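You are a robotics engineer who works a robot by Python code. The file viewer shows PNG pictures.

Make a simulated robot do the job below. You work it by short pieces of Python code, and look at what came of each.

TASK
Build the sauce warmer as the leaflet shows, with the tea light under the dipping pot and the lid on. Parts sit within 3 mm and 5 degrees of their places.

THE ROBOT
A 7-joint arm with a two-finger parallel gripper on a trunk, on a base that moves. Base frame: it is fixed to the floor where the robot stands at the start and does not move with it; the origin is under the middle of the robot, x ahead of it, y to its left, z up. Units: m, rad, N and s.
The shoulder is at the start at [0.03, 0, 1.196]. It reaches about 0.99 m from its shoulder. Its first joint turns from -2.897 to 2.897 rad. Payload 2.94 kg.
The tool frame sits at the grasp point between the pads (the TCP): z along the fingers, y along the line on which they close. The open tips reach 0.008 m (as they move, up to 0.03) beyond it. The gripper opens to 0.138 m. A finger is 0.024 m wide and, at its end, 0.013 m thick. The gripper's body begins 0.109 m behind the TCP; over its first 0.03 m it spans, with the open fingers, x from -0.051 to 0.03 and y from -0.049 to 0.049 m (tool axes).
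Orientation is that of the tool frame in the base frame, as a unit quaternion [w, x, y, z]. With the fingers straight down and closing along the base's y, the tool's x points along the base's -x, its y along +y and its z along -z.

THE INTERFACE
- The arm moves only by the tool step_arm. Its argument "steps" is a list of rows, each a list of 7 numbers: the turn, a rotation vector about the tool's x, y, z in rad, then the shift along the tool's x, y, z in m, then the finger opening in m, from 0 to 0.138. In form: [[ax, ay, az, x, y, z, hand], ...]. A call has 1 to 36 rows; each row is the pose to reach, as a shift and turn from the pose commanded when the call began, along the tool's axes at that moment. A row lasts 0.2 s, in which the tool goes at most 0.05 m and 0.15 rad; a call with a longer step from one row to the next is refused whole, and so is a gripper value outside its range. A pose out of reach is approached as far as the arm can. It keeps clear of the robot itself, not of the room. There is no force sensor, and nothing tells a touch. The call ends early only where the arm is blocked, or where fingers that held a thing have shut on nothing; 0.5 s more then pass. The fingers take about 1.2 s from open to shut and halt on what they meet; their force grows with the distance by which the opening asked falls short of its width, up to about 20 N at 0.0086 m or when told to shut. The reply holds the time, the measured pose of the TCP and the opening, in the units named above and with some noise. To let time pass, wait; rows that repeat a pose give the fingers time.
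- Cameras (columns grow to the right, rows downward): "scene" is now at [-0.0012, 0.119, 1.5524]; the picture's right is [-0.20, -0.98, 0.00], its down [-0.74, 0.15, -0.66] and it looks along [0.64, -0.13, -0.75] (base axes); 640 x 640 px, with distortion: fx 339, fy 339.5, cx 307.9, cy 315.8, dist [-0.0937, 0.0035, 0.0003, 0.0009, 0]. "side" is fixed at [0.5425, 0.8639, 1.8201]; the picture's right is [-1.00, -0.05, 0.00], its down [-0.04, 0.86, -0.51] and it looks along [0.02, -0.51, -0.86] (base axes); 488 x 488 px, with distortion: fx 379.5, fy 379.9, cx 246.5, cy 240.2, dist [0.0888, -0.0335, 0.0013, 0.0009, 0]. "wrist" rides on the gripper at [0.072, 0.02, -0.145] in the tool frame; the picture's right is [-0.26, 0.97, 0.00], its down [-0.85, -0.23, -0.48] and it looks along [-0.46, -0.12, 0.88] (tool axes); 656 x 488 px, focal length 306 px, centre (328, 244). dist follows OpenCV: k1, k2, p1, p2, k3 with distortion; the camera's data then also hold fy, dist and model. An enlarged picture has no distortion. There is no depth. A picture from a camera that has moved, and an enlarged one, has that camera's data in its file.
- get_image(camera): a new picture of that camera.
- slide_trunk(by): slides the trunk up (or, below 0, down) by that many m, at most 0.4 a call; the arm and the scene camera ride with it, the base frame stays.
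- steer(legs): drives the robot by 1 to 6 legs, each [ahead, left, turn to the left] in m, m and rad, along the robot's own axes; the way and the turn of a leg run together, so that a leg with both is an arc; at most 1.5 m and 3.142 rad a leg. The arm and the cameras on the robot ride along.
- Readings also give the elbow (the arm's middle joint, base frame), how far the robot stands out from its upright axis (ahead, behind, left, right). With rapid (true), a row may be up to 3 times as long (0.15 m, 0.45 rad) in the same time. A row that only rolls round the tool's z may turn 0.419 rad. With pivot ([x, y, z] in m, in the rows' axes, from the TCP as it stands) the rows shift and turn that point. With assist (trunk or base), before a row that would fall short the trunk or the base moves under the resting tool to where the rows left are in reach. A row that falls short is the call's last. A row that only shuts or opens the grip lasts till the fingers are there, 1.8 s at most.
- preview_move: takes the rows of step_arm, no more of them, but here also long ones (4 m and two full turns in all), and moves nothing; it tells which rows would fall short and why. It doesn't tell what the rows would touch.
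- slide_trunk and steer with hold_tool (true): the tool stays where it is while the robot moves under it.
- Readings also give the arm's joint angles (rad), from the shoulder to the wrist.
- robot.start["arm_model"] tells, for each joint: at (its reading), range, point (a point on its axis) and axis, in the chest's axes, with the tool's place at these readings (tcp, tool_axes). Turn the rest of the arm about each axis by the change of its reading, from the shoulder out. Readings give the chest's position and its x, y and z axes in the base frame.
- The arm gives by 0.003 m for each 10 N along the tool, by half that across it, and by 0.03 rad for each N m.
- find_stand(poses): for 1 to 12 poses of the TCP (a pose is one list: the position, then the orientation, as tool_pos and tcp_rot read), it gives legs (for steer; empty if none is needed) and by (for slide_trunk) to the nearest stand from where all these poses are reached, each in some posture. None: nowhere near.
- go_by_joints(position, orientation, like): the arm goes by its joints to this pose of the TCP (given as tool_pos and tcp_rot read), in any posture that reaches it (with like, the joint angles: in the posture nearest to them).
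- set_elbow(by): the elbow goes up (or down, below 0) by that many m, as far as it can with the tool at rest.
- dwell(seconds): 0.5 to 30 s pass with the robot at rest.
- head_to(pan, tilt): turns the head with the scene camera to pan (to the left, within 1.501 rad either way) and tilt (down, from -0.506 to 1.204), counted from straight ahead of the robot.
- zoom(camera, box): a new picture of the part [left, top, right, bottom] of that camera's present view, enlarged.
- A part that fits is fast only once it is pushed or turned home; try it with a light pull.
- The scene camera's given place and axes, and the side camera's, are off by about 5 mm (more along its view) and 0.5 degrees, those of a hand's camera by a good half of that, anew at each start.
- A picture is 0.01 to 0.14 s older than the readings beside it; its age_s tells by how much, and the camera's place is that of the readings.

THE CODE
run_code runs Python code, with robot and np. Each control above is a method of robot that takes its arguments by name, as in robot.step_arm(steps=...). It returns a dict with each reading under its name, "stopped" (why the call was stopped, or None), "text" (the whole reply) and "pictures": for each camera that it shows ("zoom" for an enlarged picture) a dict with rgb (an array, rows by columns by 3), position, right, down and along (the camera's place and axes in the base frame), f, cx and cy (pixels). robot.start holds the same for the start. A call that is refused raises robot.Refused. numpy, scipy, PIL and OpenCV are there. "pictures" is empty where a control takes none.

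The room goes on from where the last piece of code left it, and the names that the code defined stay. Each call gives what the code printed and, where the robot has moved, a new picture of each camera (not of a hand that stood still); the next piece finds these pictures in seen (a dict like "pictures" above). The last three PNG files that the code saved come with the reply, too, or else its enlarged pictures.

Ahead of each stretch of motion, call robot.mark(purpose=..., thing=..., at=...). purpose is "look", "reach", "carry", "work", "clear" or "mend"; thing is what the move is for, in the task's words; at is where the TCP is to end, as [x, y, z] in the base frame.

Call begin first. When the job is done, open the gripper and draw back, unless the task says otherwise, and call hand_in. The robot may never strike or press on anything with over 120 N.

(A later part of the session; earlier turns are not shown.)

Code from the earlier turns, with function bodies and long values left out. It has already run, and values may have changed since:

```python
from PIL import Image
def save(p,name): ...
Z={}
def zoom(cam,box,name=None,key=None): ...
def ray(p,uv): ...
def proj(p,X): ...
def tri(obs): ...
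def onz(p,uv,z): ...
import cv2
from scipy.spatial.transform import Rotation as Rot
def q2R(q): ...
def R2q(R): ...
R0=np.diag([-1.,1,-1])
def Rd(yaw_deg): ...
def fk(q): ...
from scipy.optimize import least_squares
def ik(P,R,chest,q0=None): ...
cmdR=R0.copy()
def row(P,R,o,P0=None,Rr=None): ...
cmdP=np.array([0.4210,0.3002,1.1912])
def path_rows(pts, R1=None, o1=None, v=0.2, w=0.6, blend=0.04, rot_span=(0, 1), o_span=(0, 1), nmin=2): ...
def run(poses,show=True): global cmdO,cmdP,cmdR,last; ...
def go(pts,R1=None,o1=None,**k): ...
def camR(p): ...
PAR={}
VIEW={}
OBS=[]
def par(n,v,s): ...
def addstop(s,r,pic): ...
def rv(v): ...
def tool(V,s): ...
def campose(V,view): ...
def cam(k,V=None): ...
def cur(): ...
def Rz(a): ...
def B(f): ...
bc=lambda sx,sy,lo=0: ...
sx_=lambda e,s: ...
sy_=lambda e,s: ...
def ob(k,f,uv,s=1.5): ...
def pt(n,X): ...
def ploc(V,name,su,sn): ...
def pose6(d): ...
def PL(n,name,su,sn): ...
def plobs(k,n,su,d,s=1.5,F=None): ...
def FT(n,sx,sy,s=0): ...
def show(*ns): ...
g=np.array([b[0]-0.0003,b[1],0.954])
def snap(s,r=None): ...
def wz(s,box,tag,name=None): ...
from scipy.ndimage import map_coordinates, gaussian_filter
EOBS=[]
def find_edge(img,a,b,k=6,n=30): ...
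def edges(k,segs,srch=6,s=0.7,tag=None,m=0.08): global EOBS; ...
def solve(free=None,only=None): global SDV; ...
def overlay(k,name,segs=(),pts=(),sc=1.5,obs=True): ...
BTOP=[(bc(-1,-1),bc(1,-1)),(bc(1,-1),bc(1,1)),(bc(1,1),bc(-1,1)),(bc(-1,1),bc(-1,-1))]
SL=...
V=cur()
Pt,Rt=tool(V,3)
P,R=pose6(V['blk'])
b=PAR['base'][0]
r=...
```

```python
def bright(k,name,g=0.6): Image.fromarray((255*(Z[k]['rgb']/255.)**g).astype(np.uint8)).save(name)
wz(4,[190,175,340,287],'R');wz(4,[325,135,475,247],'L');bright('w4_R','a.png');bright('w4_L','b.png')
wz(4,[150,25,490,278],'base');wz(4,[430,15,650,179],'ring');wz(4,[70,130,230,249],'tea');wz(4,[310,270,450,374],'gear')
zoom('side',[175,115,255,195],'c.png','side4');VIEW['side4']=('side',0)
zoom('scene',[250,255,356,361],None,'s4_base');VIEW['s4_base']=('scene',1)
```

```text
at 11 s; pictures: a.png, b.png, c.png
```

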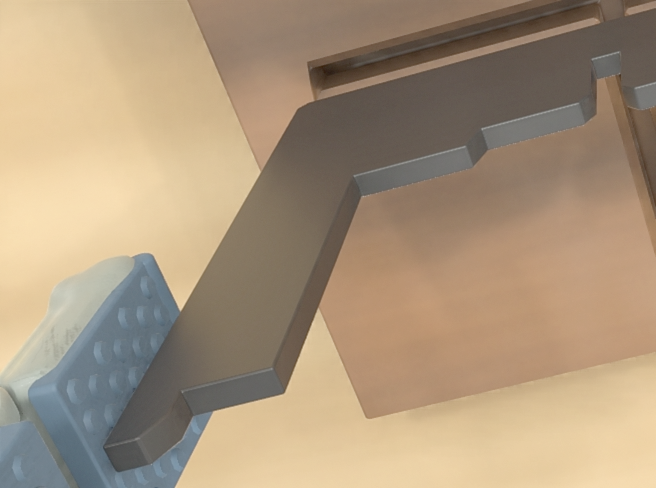

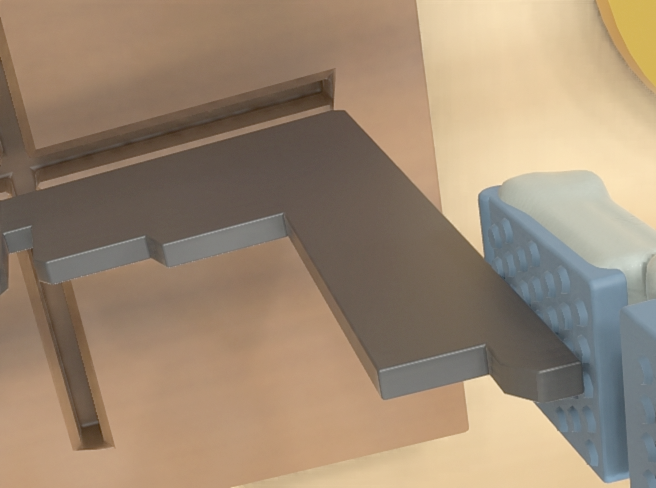

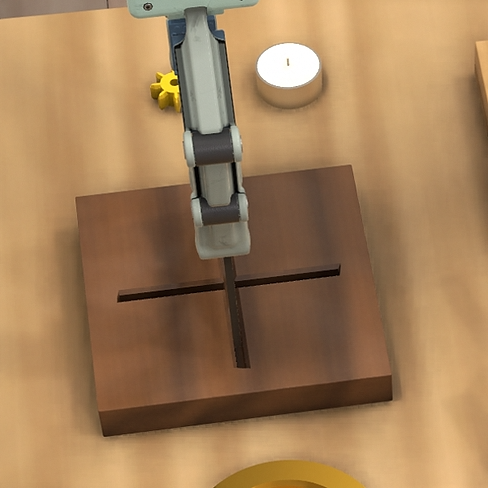

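```python
par('blk4',[0.702,0,0.996,0,0,0.2],[.02,.02,.02,0.02,0.05,0.1])
plobs('w4_R','blk4',-1,dict(top=((103,446),(116,472)),post=((273,367),(283,394)),bar=((354,175),(361,196)),tab=((181,391),(192,416)),rec=((466,146),(473,166))))
plobs('w4_L','blk4',1,dict(top=((582,362),(584,393)),post=((379,370),(384,400)),bar=((284,212),(288,236)),tab=((486,345),(490,375)),rec=((163,243),(167,266))))
def PX(n,fn):
    def f(V):
        P,R=pose6(V[n]);return P+R@np.array(fn(*V['pdim']))
    return f
def botc(n,su,sn,side): return PX(n,lambda W,Ri,ht,Pi,hc,Rr,hr,t,Hh:(sn*t,su*(W-(0 if side else 0.0025)),-Hh+(0.0025 if side else 0)))
ob('w4_R',botc('blk4',-1,-1,1),(298,108),2);ob('w4_L',botc('blk4',1,-1,1),(345,111),2)
for k,f,uv in [('w4_R',sy_(-1,-1),(307,62)),('w4_L',sy_(1,-1),(335,69)),('w4_L',sx_(1,-1),(76,450)),('w4_L',sx_(1,1),(115,446)),('w4_R',bc(1,-1),(367,419)),('w4_L',bc(1,1),(469,430))]: ob(k,f,uv,2)
solve()
def PE(n,sn=-1): return [(PL(n,'bot',-1,sn),PL(n,'bot',1,sn))]+[(PL(n,'top',s,sn),PL(n,'bot',s,sn)) for s in (-1,1)]
print(edges('w4_base',BTOP,4,tag='base'),edges('w4_base',PE('blk4'),3,tag='p'),edges('w4_R',PE('blk4'),3,tag='p'),edges('w4_L',PE('blk4'),3,tag='p'))
solve();show('he','stop4','base','bdim','pdim','blk4','blk','teal')
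def rel(n):
    V=cur();b=V['base'];P,R=pose6(V[n]);Hh=V['pdim'][8];W=V['pdim'][0]
    for nm,x in [('top',[0,0,0]),('bottom',[0,0,-Hh]),('bottom +',[0,W,-Hh]),('bottom -',[0,-W,-Hh])]: print(nm,(Rz(b[3]).T@(P+R@x-b[:3])*1000).round(1))
rel('blk4')
overlay('w4_base','a.png',BTOP+SL+PE('blk4'));overlay('s4_base','b.png',BTOP+PE('blk4'))
```

```text
rms 0.58 169 28
  out w1_base [150. 115.  26. 175.] [ 0.7 -3.9]
4 3 2 2
rms 0.66 169 39
  out w1_base [150. 115.  26. 175.] [ 0.7 -3.9]
  out w4_base [280. 313. 465. 263.] [-4.7 -4. ]
he [-0.0018 -0.0019  0.0054 -0.0021  0.0057  0.0012] +- [0.0004 0.0002 0.0012 0.0009 0.0012 0.0007]
stop4 [-0.0001  0.0001 -0.0005  0.0002  0.0001 -0.0005] +- [0.0004 0.0004 0.0004 0.001  0.001  0.0009]
base [ 0.7012 -0.0003  0.8683  0.2016] +- [0.0006 0.0004 0.0013 0.0011]
bdim [0.0778 0.0209 0.0609 0.0043] +- [0.0001 0.0004 0.0003 0.0002]
pdim [0.0597 0.0527 0.009  0.041  0.0673 0.0226 0.004  0.0018 0.113 ] +- [0.0002 0.0002 0.0001 0.0001 0.0003 0.0001 0.02   0.     0.0006]
blk4 [ 0.7024 -0.0008  0.996   0.002   0.0008  0.2063] +- [0.0006 0.0004 0.0014 0.0016 0.0019 0.0015]
blk [ 0.5393 -0.1223  0.9685 -0.0002 -0.0012  0.18  ] +- [0.0005 0.0004 0.0013 0.0009 0.0021 0.0012]
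teal [ 0.4845 -0.1324  0.9686 -0.0001  0.0044  0.181 ] +- [0.0005 0.0005 0.0014 0.001  0.0037 0.0022]
top [  1.   -0.7 127.7]
bottom [ 1.  -0.5 14.7]
bottom + [ 0.7 59.1 14.8]
bottom - [  1.2 -60.2  14.6]
at 11 s; pictures: a.png, b.png
```

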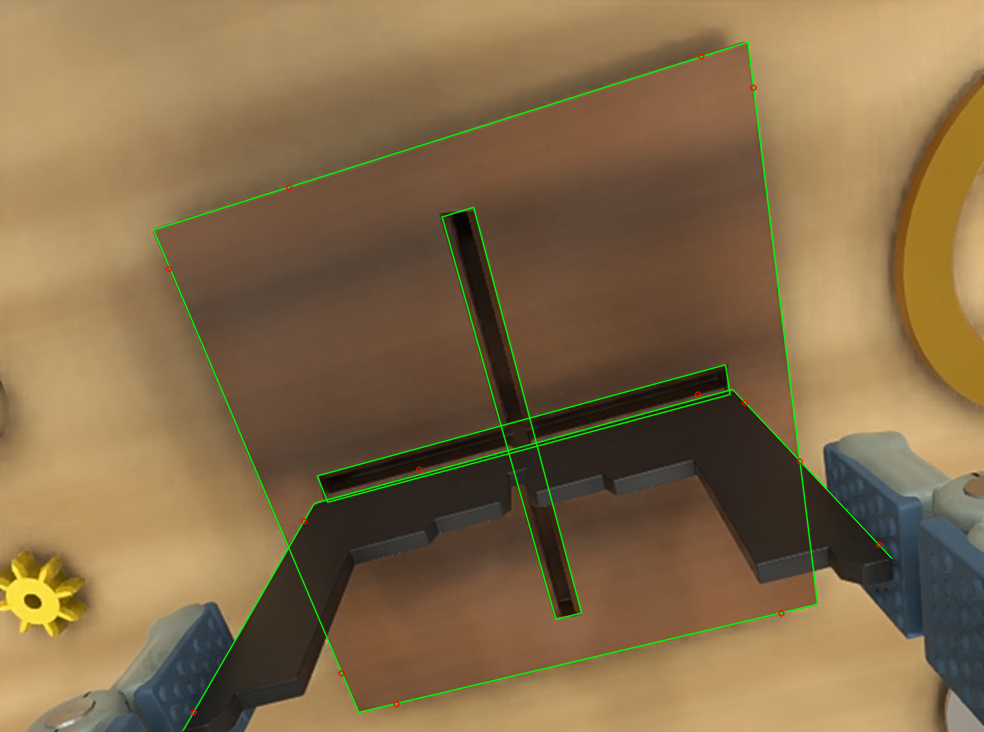

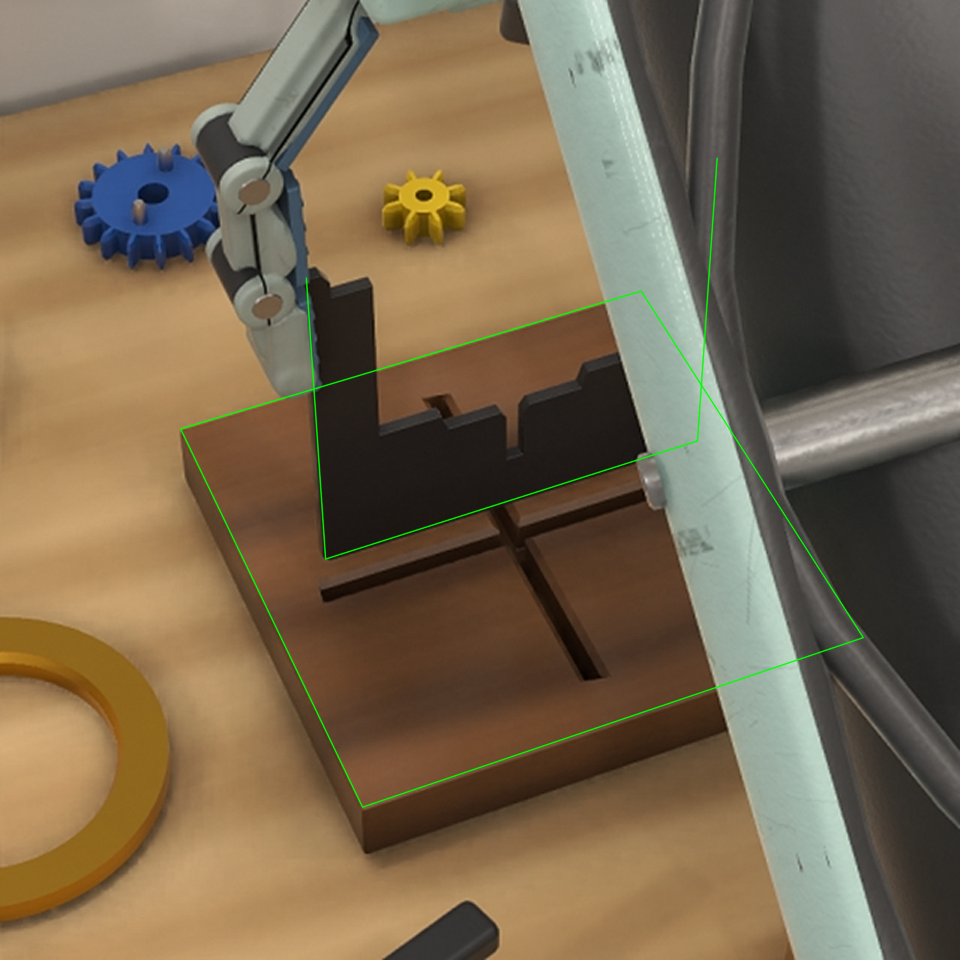

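```python
EOBS=[e for e in EOBS if not(e[0]=='w4_base' and e[5]=='p')]
V=cur();b=V['base']
def BW(x): 
    b=PAR['base'][0];return b[:3]+Rz(b[3])@np.array(x,float)
for d in [0,0.010,0.012,0.014,0.016]: print(d,proj(cam('w4_L'),BW([0.0609,0,-d])))
wz(4,[290,180,400,262],'slot');wz(4,[255,80,365,162],'slot2')
for k,n in [('w4_slot','a.png'),('w4_slot2','b.png')]:
    bright(k,n,0.5)
for d in [0,0.010,0.012,0.014,0.016]: print(d,proj(cam('w4_slot'),BW([0.0609,0,-d])))
```

```text
0 [ 95.1041 448.7765]
0.01 [ 92.5601 428.0908]
0.012 [ 92.0695 424.1019]
0.014 [ 91.5848 420.1604]
0.016 [ 91.1058 416.2655]
0 [337.1677 345.2187]
0.01 [333.693  316.9648]
0.012 [333.023  311.5165]
0.014 [332.3609 306.133 ]
0.016 [331.7066 300.813 ]
at 11 s; pictures: a.png, b.png
```

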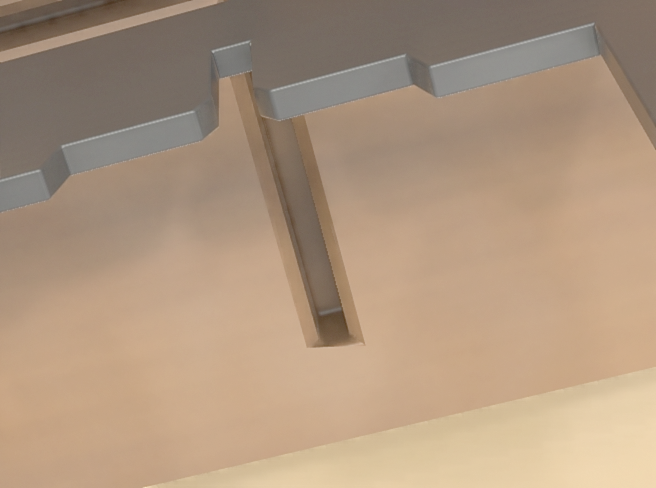

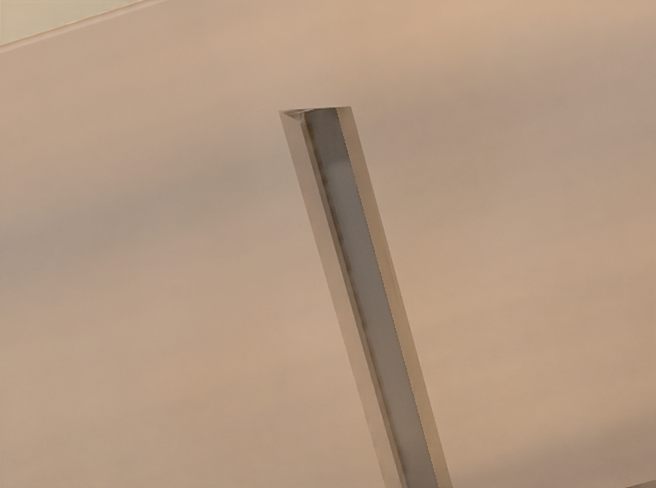

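```python
d=Rz(b[3])@np.array([-0.001,0.0005,0]);P1=cmdP+d
robot.mark(purpose='carry',thing='black plate',at=(P1+[0,0,-0.0285]).tolist())
r=go([P1+[0,0,-0.008],P1+[0,0,-0.0285]],Rz(-0.004)@cmdR,v=0.025,blend=0.004,rot_span=(0,0.4))
snap(5)
wz(5,[190,175,340,287],'R');wz(5,[325,135,475,247],'L');bright('w5_R','a.png');bright('w5_L','b.png');wz(5,[150,25,490,278],'base')
zoom('scene',[250,255,356,361],'c.png','s5_base');VIEW['s5_base']=('scene',1)
```

```text
rows 9 stopped None | cmd [ 0.6999 -0.0004  0.9535] meas [0.7008, 0.0007, 0.9559] fk [ 0.7004 -0.0005  0.9558] rot err [ 0.0024 -0.0038  0.0039] open 0.1201 chest [0.1098, -0.0007, 1.1969] q [-0.22, 0.791, -0.326, 1.525, 0.305, 0.873, -0.412]
stop 5 [ 0.7004 -0.0005  0.9565] [-0.0009 -0.0024  0.0011] [-0.0017 -0.0009  0.0016]
at 13 s; pictures: scene, wrist, side, a.png, b.png, c.png
```

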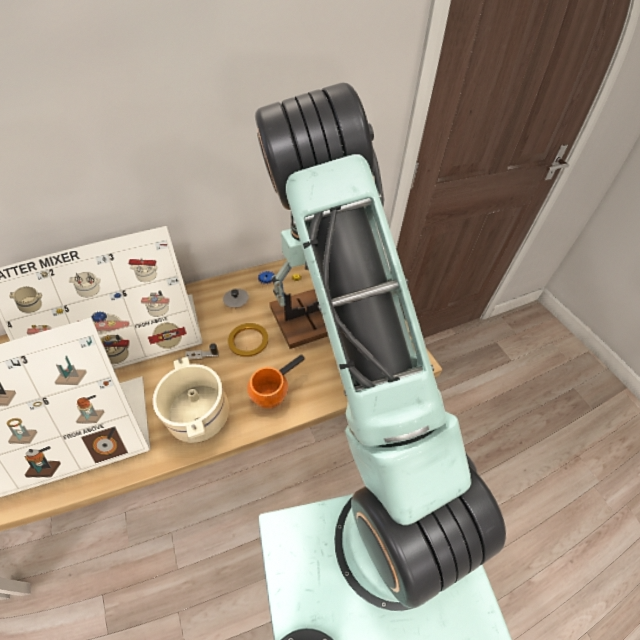

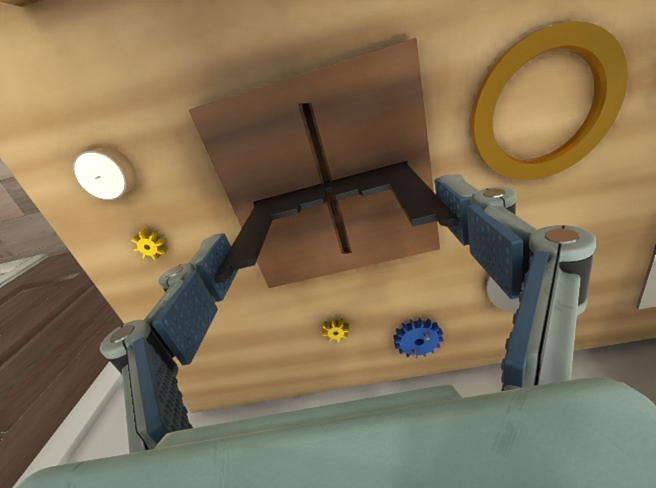

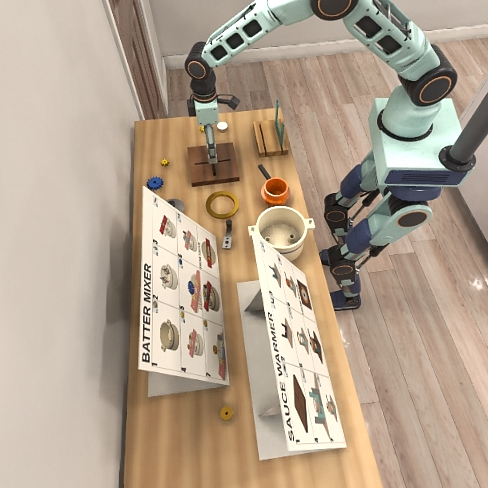

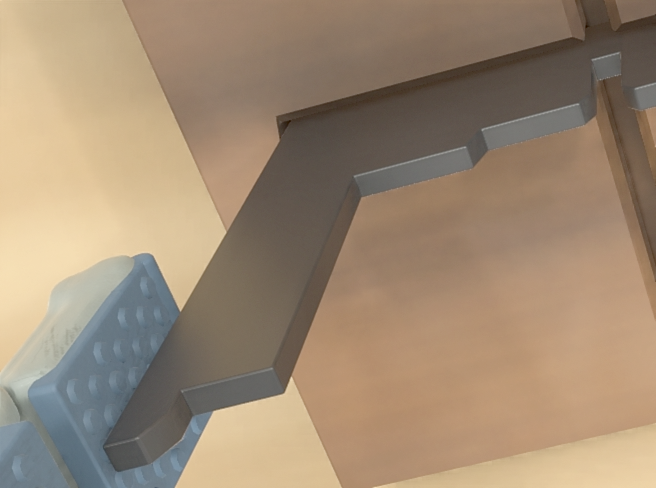

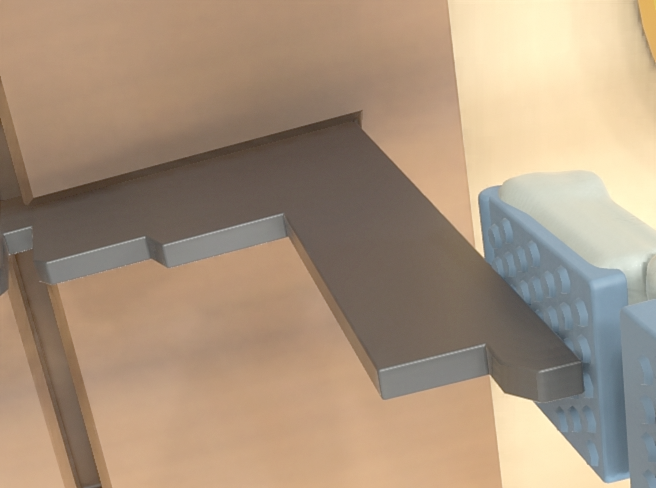

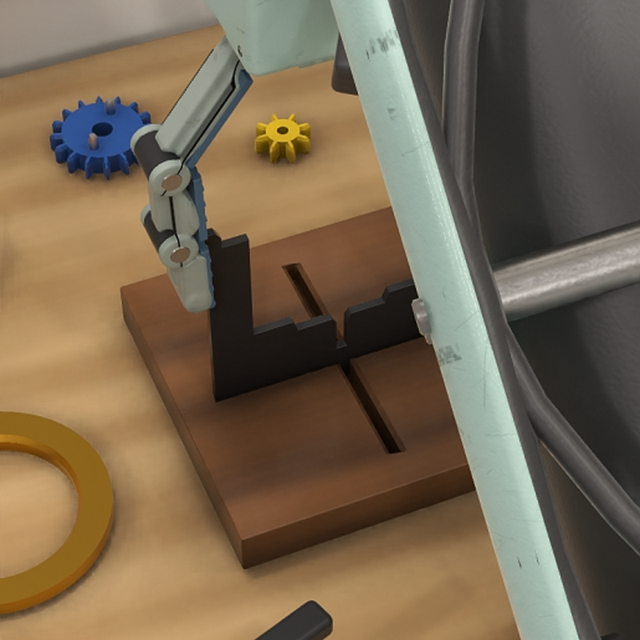

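```python
par('blk5',[0.701,0,0.9695,0,0,0.2],[.02,.02,.02,0.02,0.05,0.1])
plobs('w5_R','blk5',-1,dict(top=((103,446),(116,472)),post=((273,367),(283,394)),bar=((354,175),(361,196)),tab=((181,391),(192,416)),rec=((466,146),(473,166))))
plobs('w5_L','blk5',1,dict(top=((582,362),(584,393)),post=((379,370),(384,400)),bar=((284,213),(288,237)),tab=((486,345),(490,375)),rec=((163,244),(167,267))))
for k,f,uv in [('w5_R',sy_(-1,-1),(276,117)),('w5_L',sy_(1,-1),(362,110))]: ob(k,f,uv,2)
print(edges('w5_base',BTOP,4,tag='base'))
solve(['stop5','blk5'],['w5_R','w5_L','w5_base']);rel('blk5');show('stop5','blk5')
overlay('s5_base','a.png',BTOP+PE('blk5'))
```

```text
4
rms 0.56 22 4
top [ -0.7   0.6 101.7]
bottom [ -0.4   0.7 -11.2]
bottom + [ -0.6  60.3 -11.2]
bottom - [ -0.2 -59.  -11.2]
stop5 [ 0.0002  0.0008 -0.0002  0.0003 -0.     -0.0002] +- [0.0002 0.0002 0.0003 0.001  0.001  0.0009]
blk5 [ 0.7004  0.0001  0.9701  0.0004 -0.0026  0.2051] +- [0.0002 0.0002 0.0003 0.0022 0.002  0.0017]
at 13 s; pictures: a.png
```

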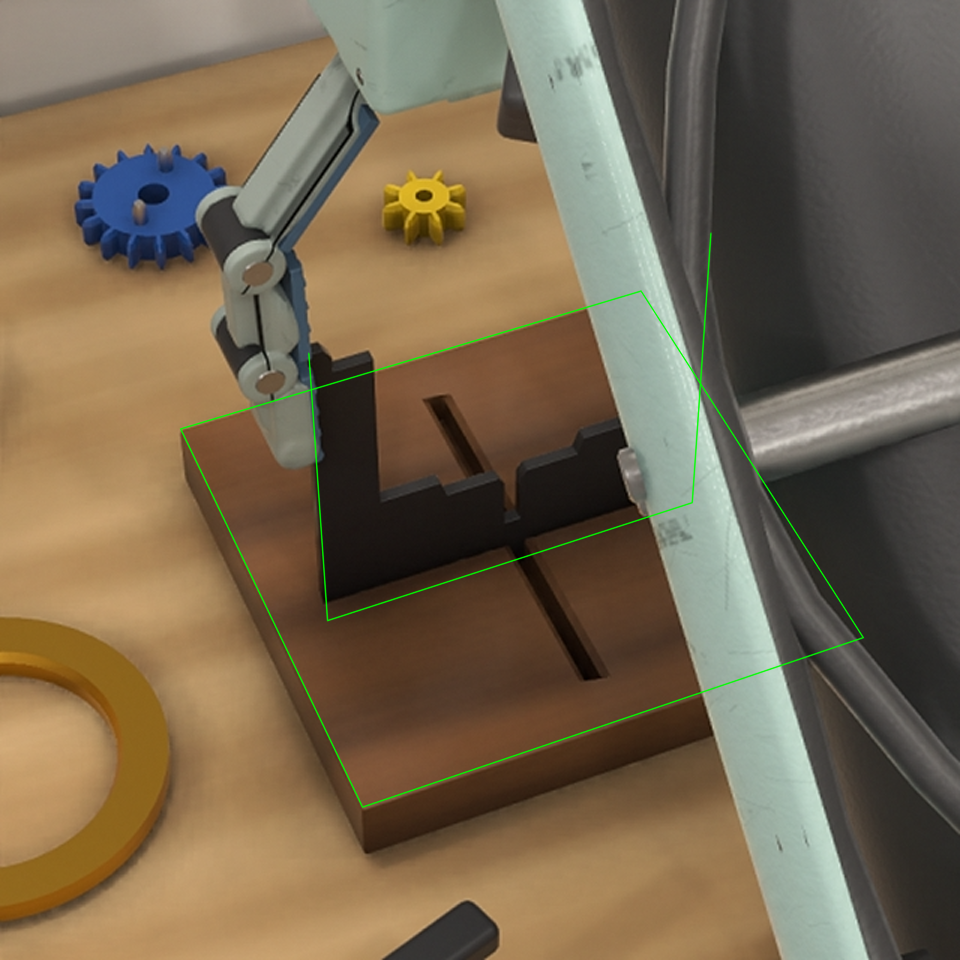

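```python
robot.mark(purpose='clear',thing='black plate',at=cmdP.tolist())
r=run([(cmdP,cmdR,0.138)])
t=PAR['teal'][0];g=np.array([t[0]-0.0003,t[1]-0.0006,0.954])
robot.mark(purpose='reach',thing='teal plate',at=g.tolist())
r=go([[cmdP[0],cmdP[1],1.02],[g[0],g[1],1.02],g],Rd(np.degrees(t[5]-0.001)),v=0.16,blend=0.03,rot_span=(0.2,0.8))
snap(6);wz(6,[170,200,300,297],'R','a.png');wz(6,[380,150,510,247],'L','b.png');wz(6,[370,240,580,397],'base')
zoom('side',[175,115,255,195],'c.png','side6');VIEW['side6']=('side',0)
```

```text
rows 1 stopped None | cmd [ 0.6999 -0.0004  0.9535] meas [0.701, 0.0008, 0.9532] fk [ 0.7005 -0.0006  0.9539] rot err [ 0.0024 -0.0038  0.0039] open 0.138 chest [0.1102, -0.0007, 1.1967] q [-0.22, 0.792, -0.325, 1.529, 0.305, 0.866, -0.414]
rows 15 stopped None | cmd [ 0.4842 -0.133   0.954 ] meas [0.4828, -0.1333, 0.9544] fk [ 0.4836 -0.1345  0.955 ] rot err [0.     0.     0.0042] open 0.138 chest [0.1101, -0.0007, 1.1963] q [0.016, 0.419, -0.4, 2.243, 0.318, 0.532, -0.845]
stop 6 [ 0.4832 -0.1328  0.9548] [0.0009 0.0009 0.0009] [-0.0001 -0.0009  0.0002]
at 17 s; pictures: scene, wrist, side, a.png, b.png, c.png
```

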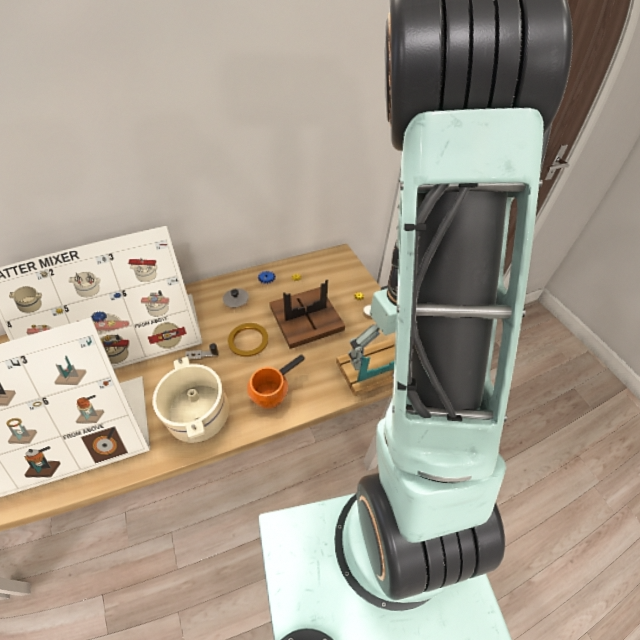

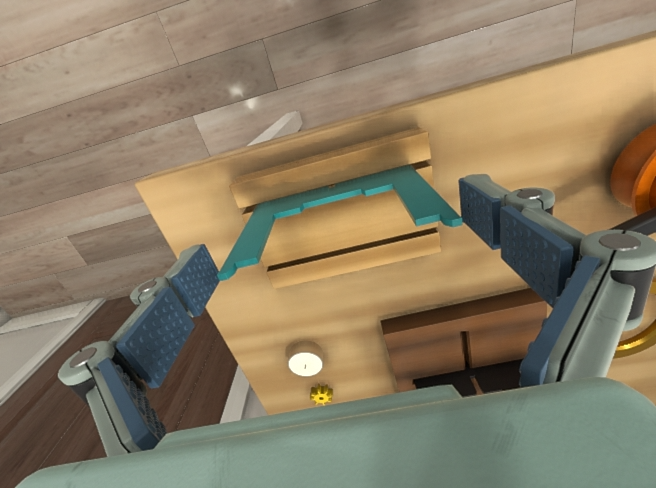

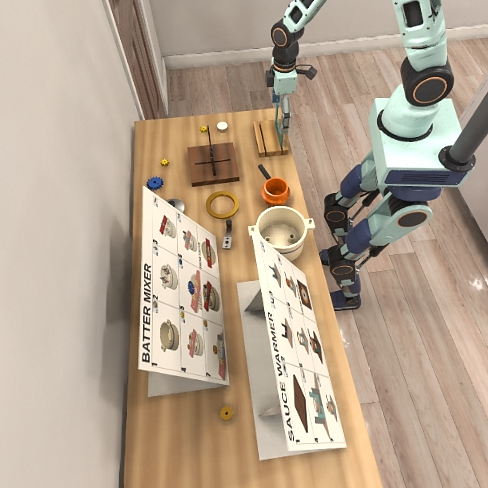

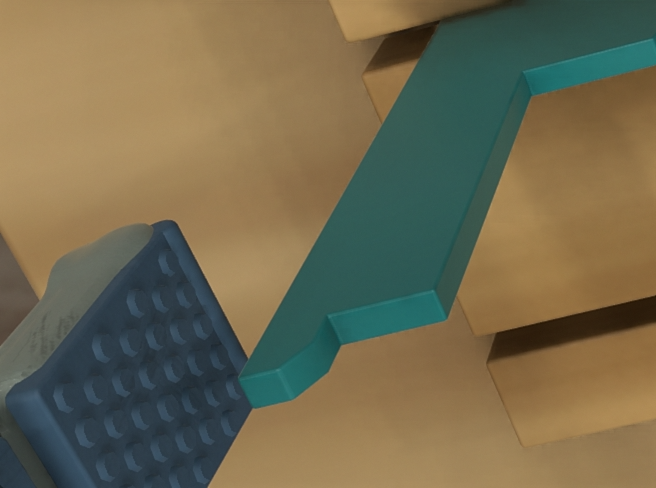

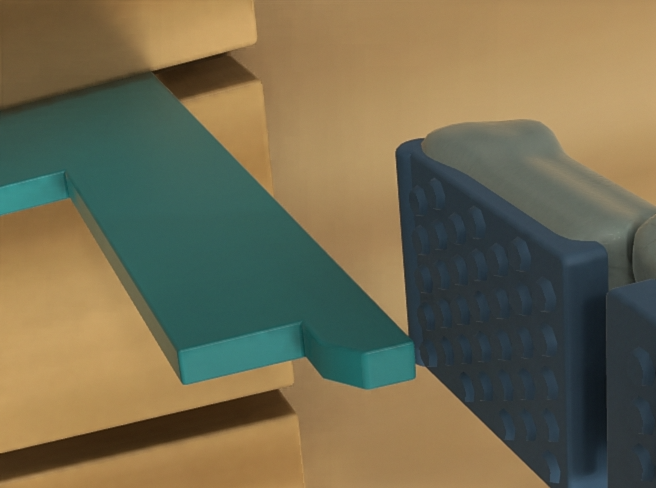

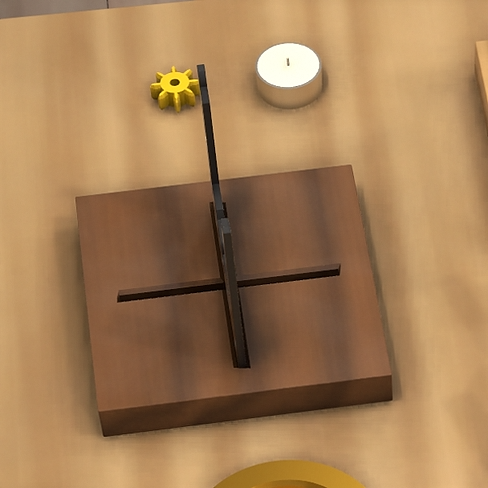

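```python
zoom('scene',[255,255,361,361],None,'s6_base');VIEW['s6_base']=('scene',1)
plobs('w6_R','teal',-1,dict(top=((238,377),(252,408)),post=((436,289),(447,320)),bar=((524,72),(532,96)),tab=((329,314),(340,345))))
plobs('w6_L','teal',1,dict(top=((413,342),(415,378)),post=((178,348),(183,385)),bar=((65,171),(70,198)),tab=((301,322),(304,357))))
r=run([(cmdP,cmdR,0.105)])
assert 0.112<r['opening']<0.123
b=PAR['base'][0];Rp=Rd(np.degrees(b[3])-90)
g=np.array([b[0]-0.0008,b[1]-0.0004,1.010])
robot.mark(purpose='carry',thing='teal plate',at=[float(g[0]),float(g[1]),0.955])
r=go([[cmdP[0],cmdP[1],1.03],[0.60,-0.06,1.085],[g[0],g[1],1.085],g],Rp,v=0.14,w=0.7,blend=0.04,rot_span=(0.13,0.8))
snap(7)
```

```text
rows 1 stopped None | cmd [ 0.4842 -0.133   0.954 ] meas [0.4827, -0.1333, 0.9545] fk [ 0.4836 -0.1345  0.955 ] rot err [0.     0.     0.0042] open 0.1199 chest [0.1101, -0.0007, 1.1963] q [0.016, 0.419, -0.4, 2.243, 0.318, 0.532, -0.845]
rows 20 stopped None | cmd [ 0.7004 -0.0007  1.01  ] meas [0.7003, 0.0005, 1.0084] fk [ 0.7015 -0.0023  1.0098] rot err [-0.0013 -0.0016  0.0025] open 0.1199 chest [0.1102, -0.0007, 1.1968] q [-0.398, 0.771, -0.613, 1.494, 0.487, 1.031, 1.037]
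stop 7 [0.7014 0.0006 1.0094] [0.0022 0.0003 0.002 ] [ 0.0035 -0.     -0.0013]
at 22 s; pictures: scene, wrist, side, 096_zoom.png, 099_zoom.png
```

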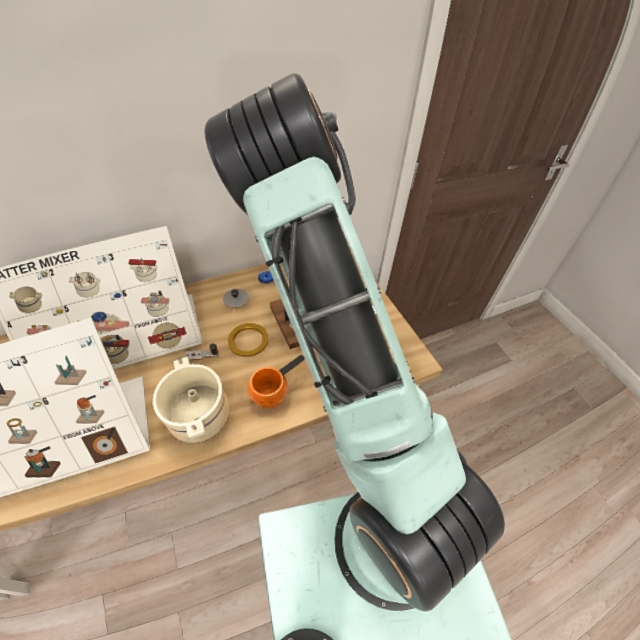

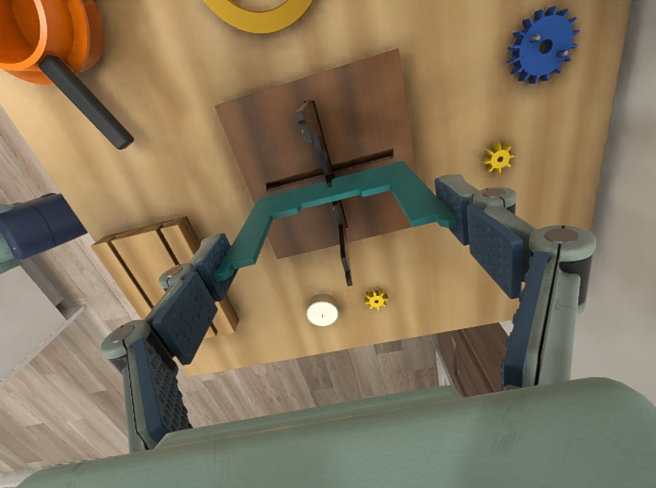

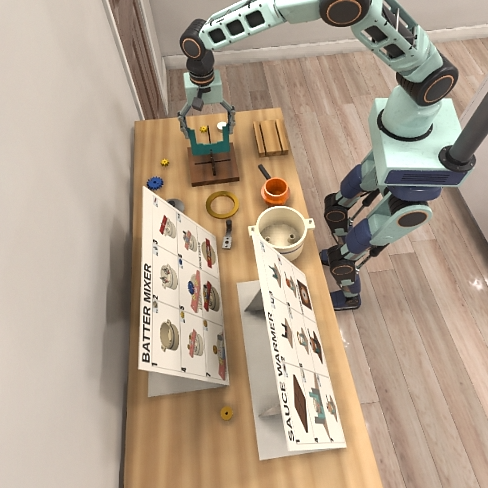

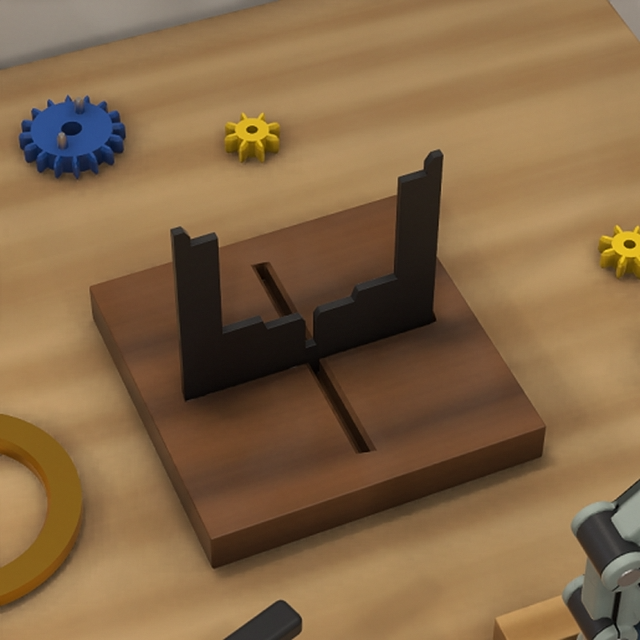

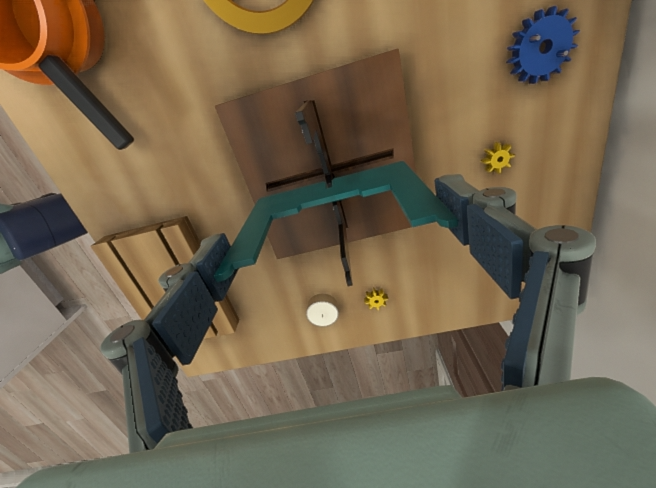

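```python
wz(7,[190,175,340,287],'R');wz(7,[325,135,475,247],'L');bright('w7_R','a.png');bright('w7_L','b.png')
wz(7,[160,35,480,273],'base');wz(7,[295,265,405,347],'tea');wz(7,[445,118,555,200],'gear');wz(7,[0,0,220,164],'pot')
zoom('side',[170,110,252,192],'c.png','side7');VIEW['side7']=('side',0)
```

```text
at 22 s; pictures: a.png, b.png, c.png
```

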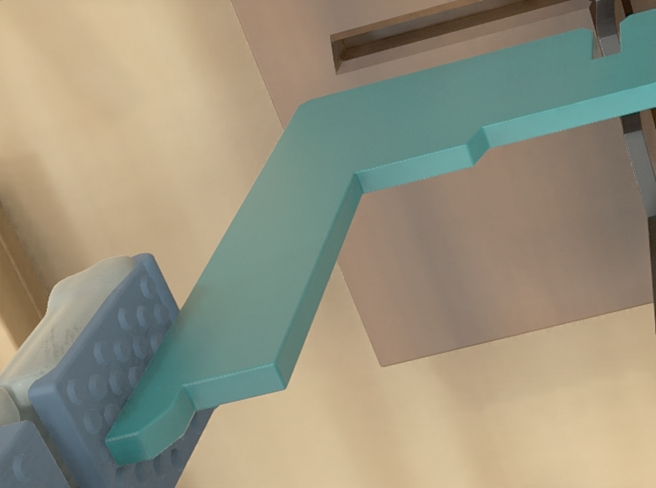

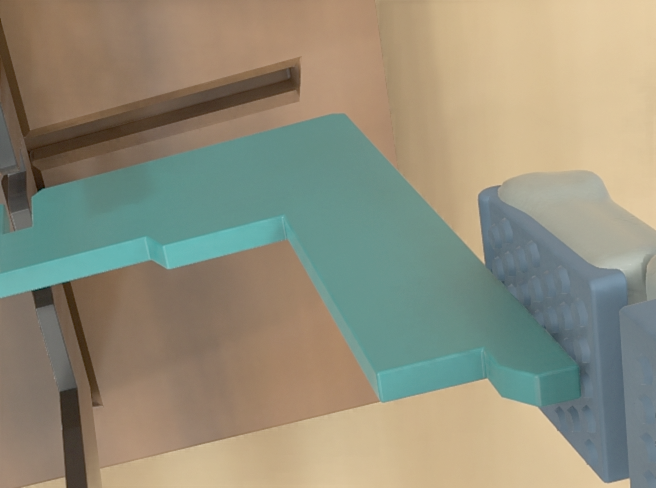

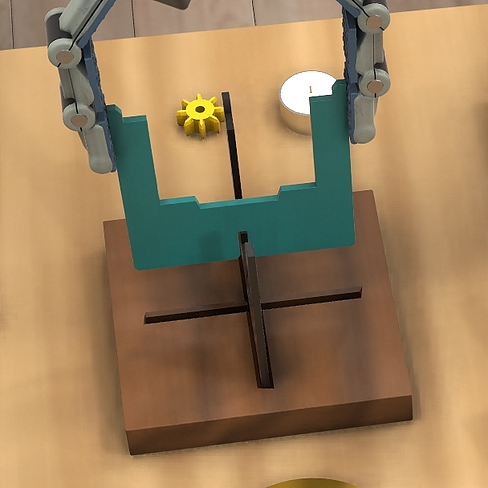

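```python
wz(7,[240,92,410,218],'mid');bright('w7_mid','a.png');save(Z['w7_tea'],'b.png');save(Z['w7_base'],'c.png')
```

```text
at 22 s; pictures: a.png, b.png, c.png
```

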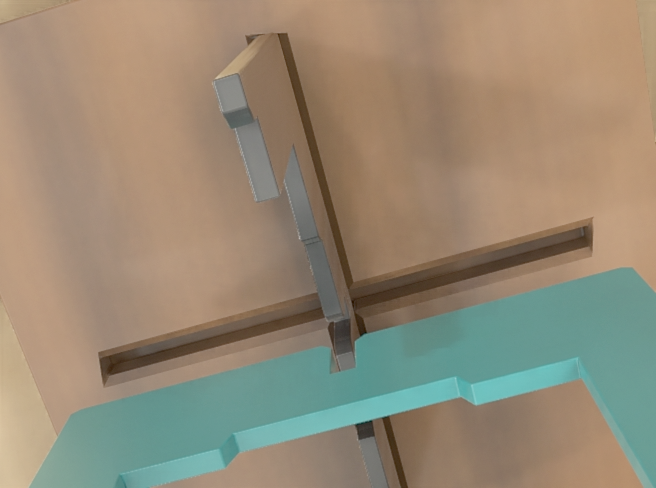

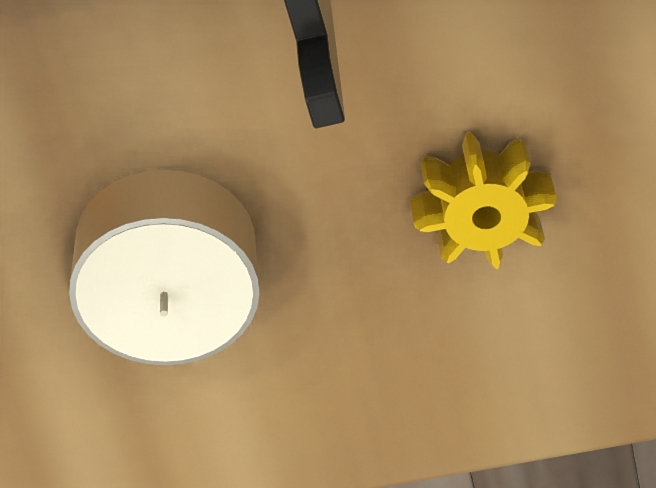

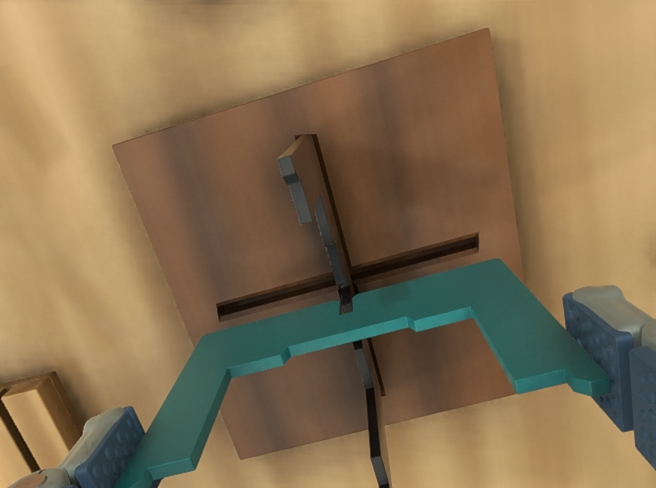

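```python
par('teal7',[0.701,0,1.023,0,0,0.2-np.pi/2],[.02,.02,.02,0.02,0.05,0.1]);par('blk7',[0.701,0,0.970,0,0,0.2],[.02,.02,.02,0.002,0.05,0.1])
plobs('w7_R','teal7',-1,dict(top=((105,440),(118,466)),post=((276,363),(286,390)),bar=((357,173),(364,194)),tab=((184,385),(195,410)),rec=((468,145),(475,165))))
plobs('w7_L','teal7',1,dict(top=((579,367),(581,398)),post=((377,373),(382,403)),bar=((283,215),(287,239)),tab=((483,348),(487,378)),rec=((163,245),(167,269))))
ob('w7_R',botc('teal7',-1,-1,1),(301,104),2);ob('w7_L',botc('teal7',1,-1,1),(344,114),2)
plobs('side7','teal7',1,dict(bar=((160,206),None),post=((146,120),None)),1.5);plobs('side7','teal7',-1,dict(bar=((316,188),None),post=((310,100),None)),1.5)
plobs('w7_mid','blk7',1,dict(top=((212,80),(239,73)),post=((256,203),(280,196)),rec=((299,241),(319,236))))
plobs('w7_tea','blk7',-1,dict(top=((314,128),(345,122))))
plobs('s6_base','blk7',1,dict(post=((218,239),None),bar=((222,333),None)),2);plobs('s6_base','blk7',-1,dict(post=((401,181),None),bar=((397,279),None)),2)
for k,f,uv in [('w7_R',sx_(-1,1),(330,35)),('w7_R',sx_(-1,-1),(337,74)),('w7_L',sx_(1,1),(300,57)),('w7_L',sx_(1,-1),(300,101)),('w7_mid',sy_(1,-1),(245,36)),('w7_mid',sy_(1,1),(288,33)),('w7_R',bc(-1,-1),(381,367)),('w7_base',bc(-1,1),(112,146)),('w7_base',bc(1,1),(489,28))]: ob(k,f,uv,3 if k!='w7_base' else 1.5)
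G1=lambda V:V['gear1'];ob('w7_tea',G1,(486.5,217.5),1);ob('w3_tea',G1,(357,428),1)
solve(['stop7','teal7','blk7'])
print(edges('w7_base',BTOP,4,tag='base'),edges('w7_R',PE('teal7'),4,tag='p'),edges('w7_L',PE('teal7'),4,tag='p'),edges('side7',PE('teal7'),4,tag='p'),edges('side7',BTOP,3,tag='base'))
solve();show('he','stop7','base','pdim','teal7','blk7');rel('teal7');rel('blk7')
overlay('w7_base','a.png',BTOP+SL+PE('teal7'));overlay('side7','b.png',BTOP+PE('teal7'),sc=2)
```

```text
rms 2.14 256 40
  out w6_R [238. 377.] [-7.  13.1]
  out w6_R [252. 408.] [-5.8 12.1]
  out w6_R [436. 289.] [-8.2 11.8]
  out w6_R [447. 320.] [-6.7 10.7]
  out w6_R [524.  72.] [-6.4  6.6]
  out w6_R [532.  96.] [-5.6  6.6]
  out w6_R [329. 314.] [-7.8 12. ]
  out w6_R [340. 345.] [-5.6 10.6]
  out w6_L [413. 342.] [-7.8 11.9]
  out w6_L [415. 378.] [-7.4 11.9]
  out w6_L [178. 348.] [-7.1 13.1]
  out w6_L [183. 385.] [-7.1 10.8]
  out w6_L [ 65. 171.] [-5.9  6.5]
  out w6_L [ 70. 198.] [-6.1  6.2]
  out w6_L [301. 322.] [-6.6 10.8]
  out w6_L [304. 357.] [-6.2 10.3]
  out w1_base [150. 115.  26. 175.] [ 0.7 -3.9]
4 2 2 3 4
rms 0.59 256 55
  out w1_base [150. 115.  26. 175.] [ 0.6 -4. ]
he [-0.0017 -0.0018  0.0052 -0.0022  0.0057  0.0015] +- [0.0003 0.0002 0.0012 0.0007 0.0009 0.0007]
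stop7 [ 0.0002 -0.      0.0001 -0.0003 -0.0002 -0.0002] +- [0.0004 0.0004 0.0003 0.0009 0.0009 0.0008]
base [ 0.7008 -0.0003  0.8686  0.2012] +- [0.0004 0.0003 0.0012 0.001 ]
pdim [0.0597 0.0528 0.009  0.041  0.0673 0.0226 0.004  0.0019 0.1132] +- [0.0001 0.0001 0.0001 0.0001 0.0002 0.0001 0.02   0.     0.0004]
teal7 [ 0.7014  0.0003  1.0223  0.0034  0.0036 -1.3724] +- [0.0004 0.0004 0.0012 0.0015 0.0015 0.0014]
blk7 [ 0.7004  0.0004  0.9701 -0.0001  0.0013  0.2069] +- [0.0004 0.0004 0.0012 0.0018 0.0043 0.0019]
top [  0.8   0.5 153.7]
bottom [ 1.2  0.9 40.5]
bottom + [60.9  0.7 40.7]
bottom - [-58.6   1.1  40.3]
top [ -0.3   0.8 101.5]
bottom [ -0.4   0.8 -11.7]
bottom + [ -0.7  60.5 -11.7]
bottom - [ -0.1 -59.  -11.7]
at 22 s; pictures: a.png, b.png
```

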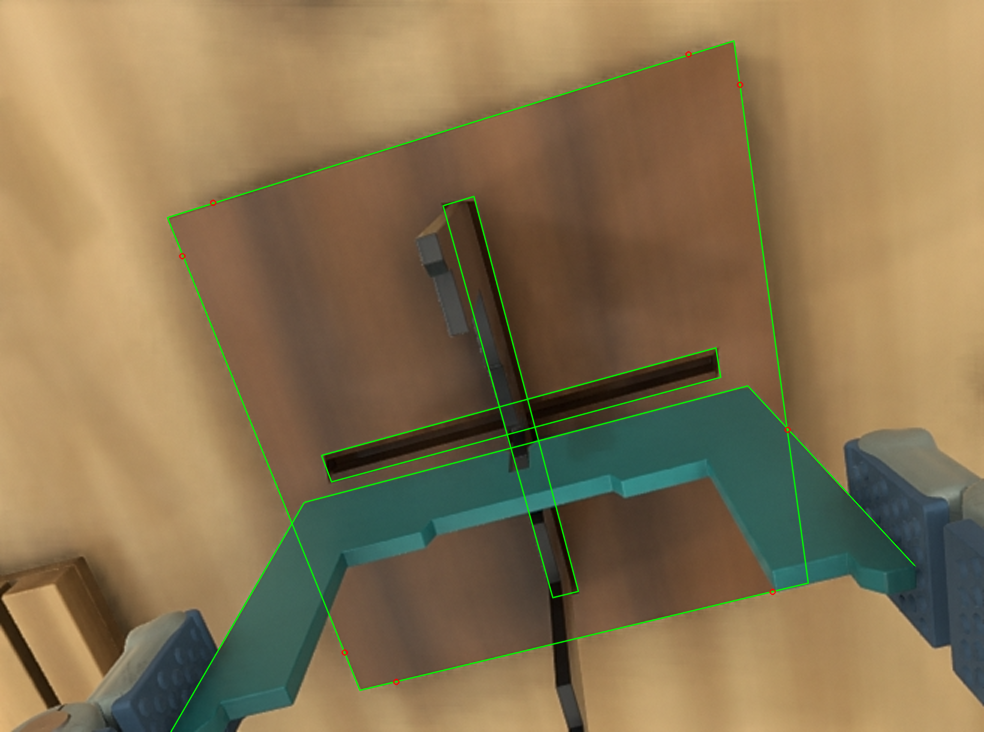

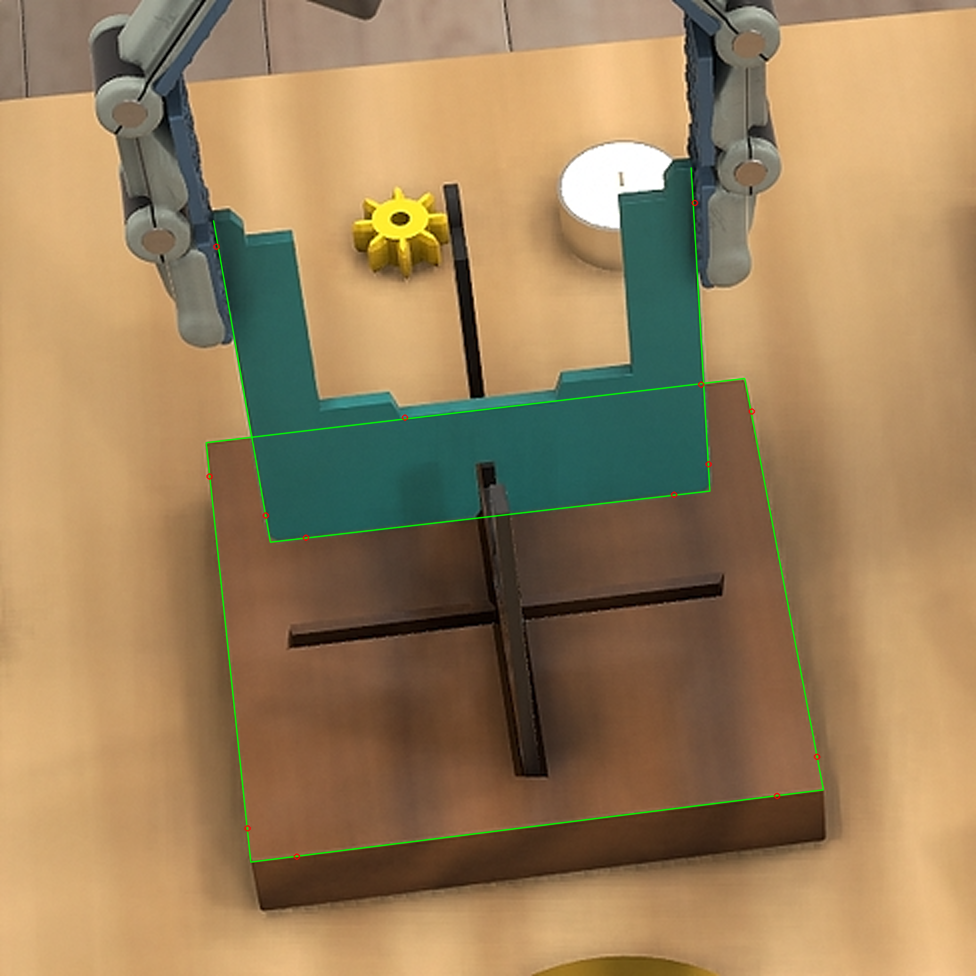

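```python
b=PAR['base'][0]
d=Rz(b[3])@np.array([-0.0011,-0.0005,0]);P1=cmdP+d
robot.mark(purpose='carry',thing='teal plate',at=(P1+[0,0,-0.0545]).tolist())
r=go([P1+[0,0,-0.006],P1+[0,0,-0.0545]],Rz(0.002)@cmdR,v=0.03,blend=0.003,rot_span=(0,0.2))
snap(8)
wz(8,[190,175,340,287],'R');wz(8,[325,135,475,247],'L');wz(8,[150,25,490,278],'base');wz(8,[240,92,410,218],'mid');bright('w8_mid','a.png');bright('w8_L','b.png')
zoom('side',[170,110,252,192],'c.png','side8');VIEW['side8']=('side',0)
```

```text
rows 13 stopped None | cmd [ 0.6994 -0.0014  0.9555] meas [0.6995, -0.0008, 0.9575] fk [ 0.6997 -0.0026  0.9573] rot err [-0.0013 -0.0016  0.0005] open 0.1199 chest [0.11, -0.0007, 1.1969] q [-0.374, 0.843, -0.569, 1.525, 0.525, 0.93, 1.007]
stop 8 [ 0.6999 -0.0008  0.9582] [0.0009 0.     0.0013] [ 0.0024  0.0009 -0.0028]
at 25 s; pictures: scene, wrist, side, a.png, b.png, c.png
```

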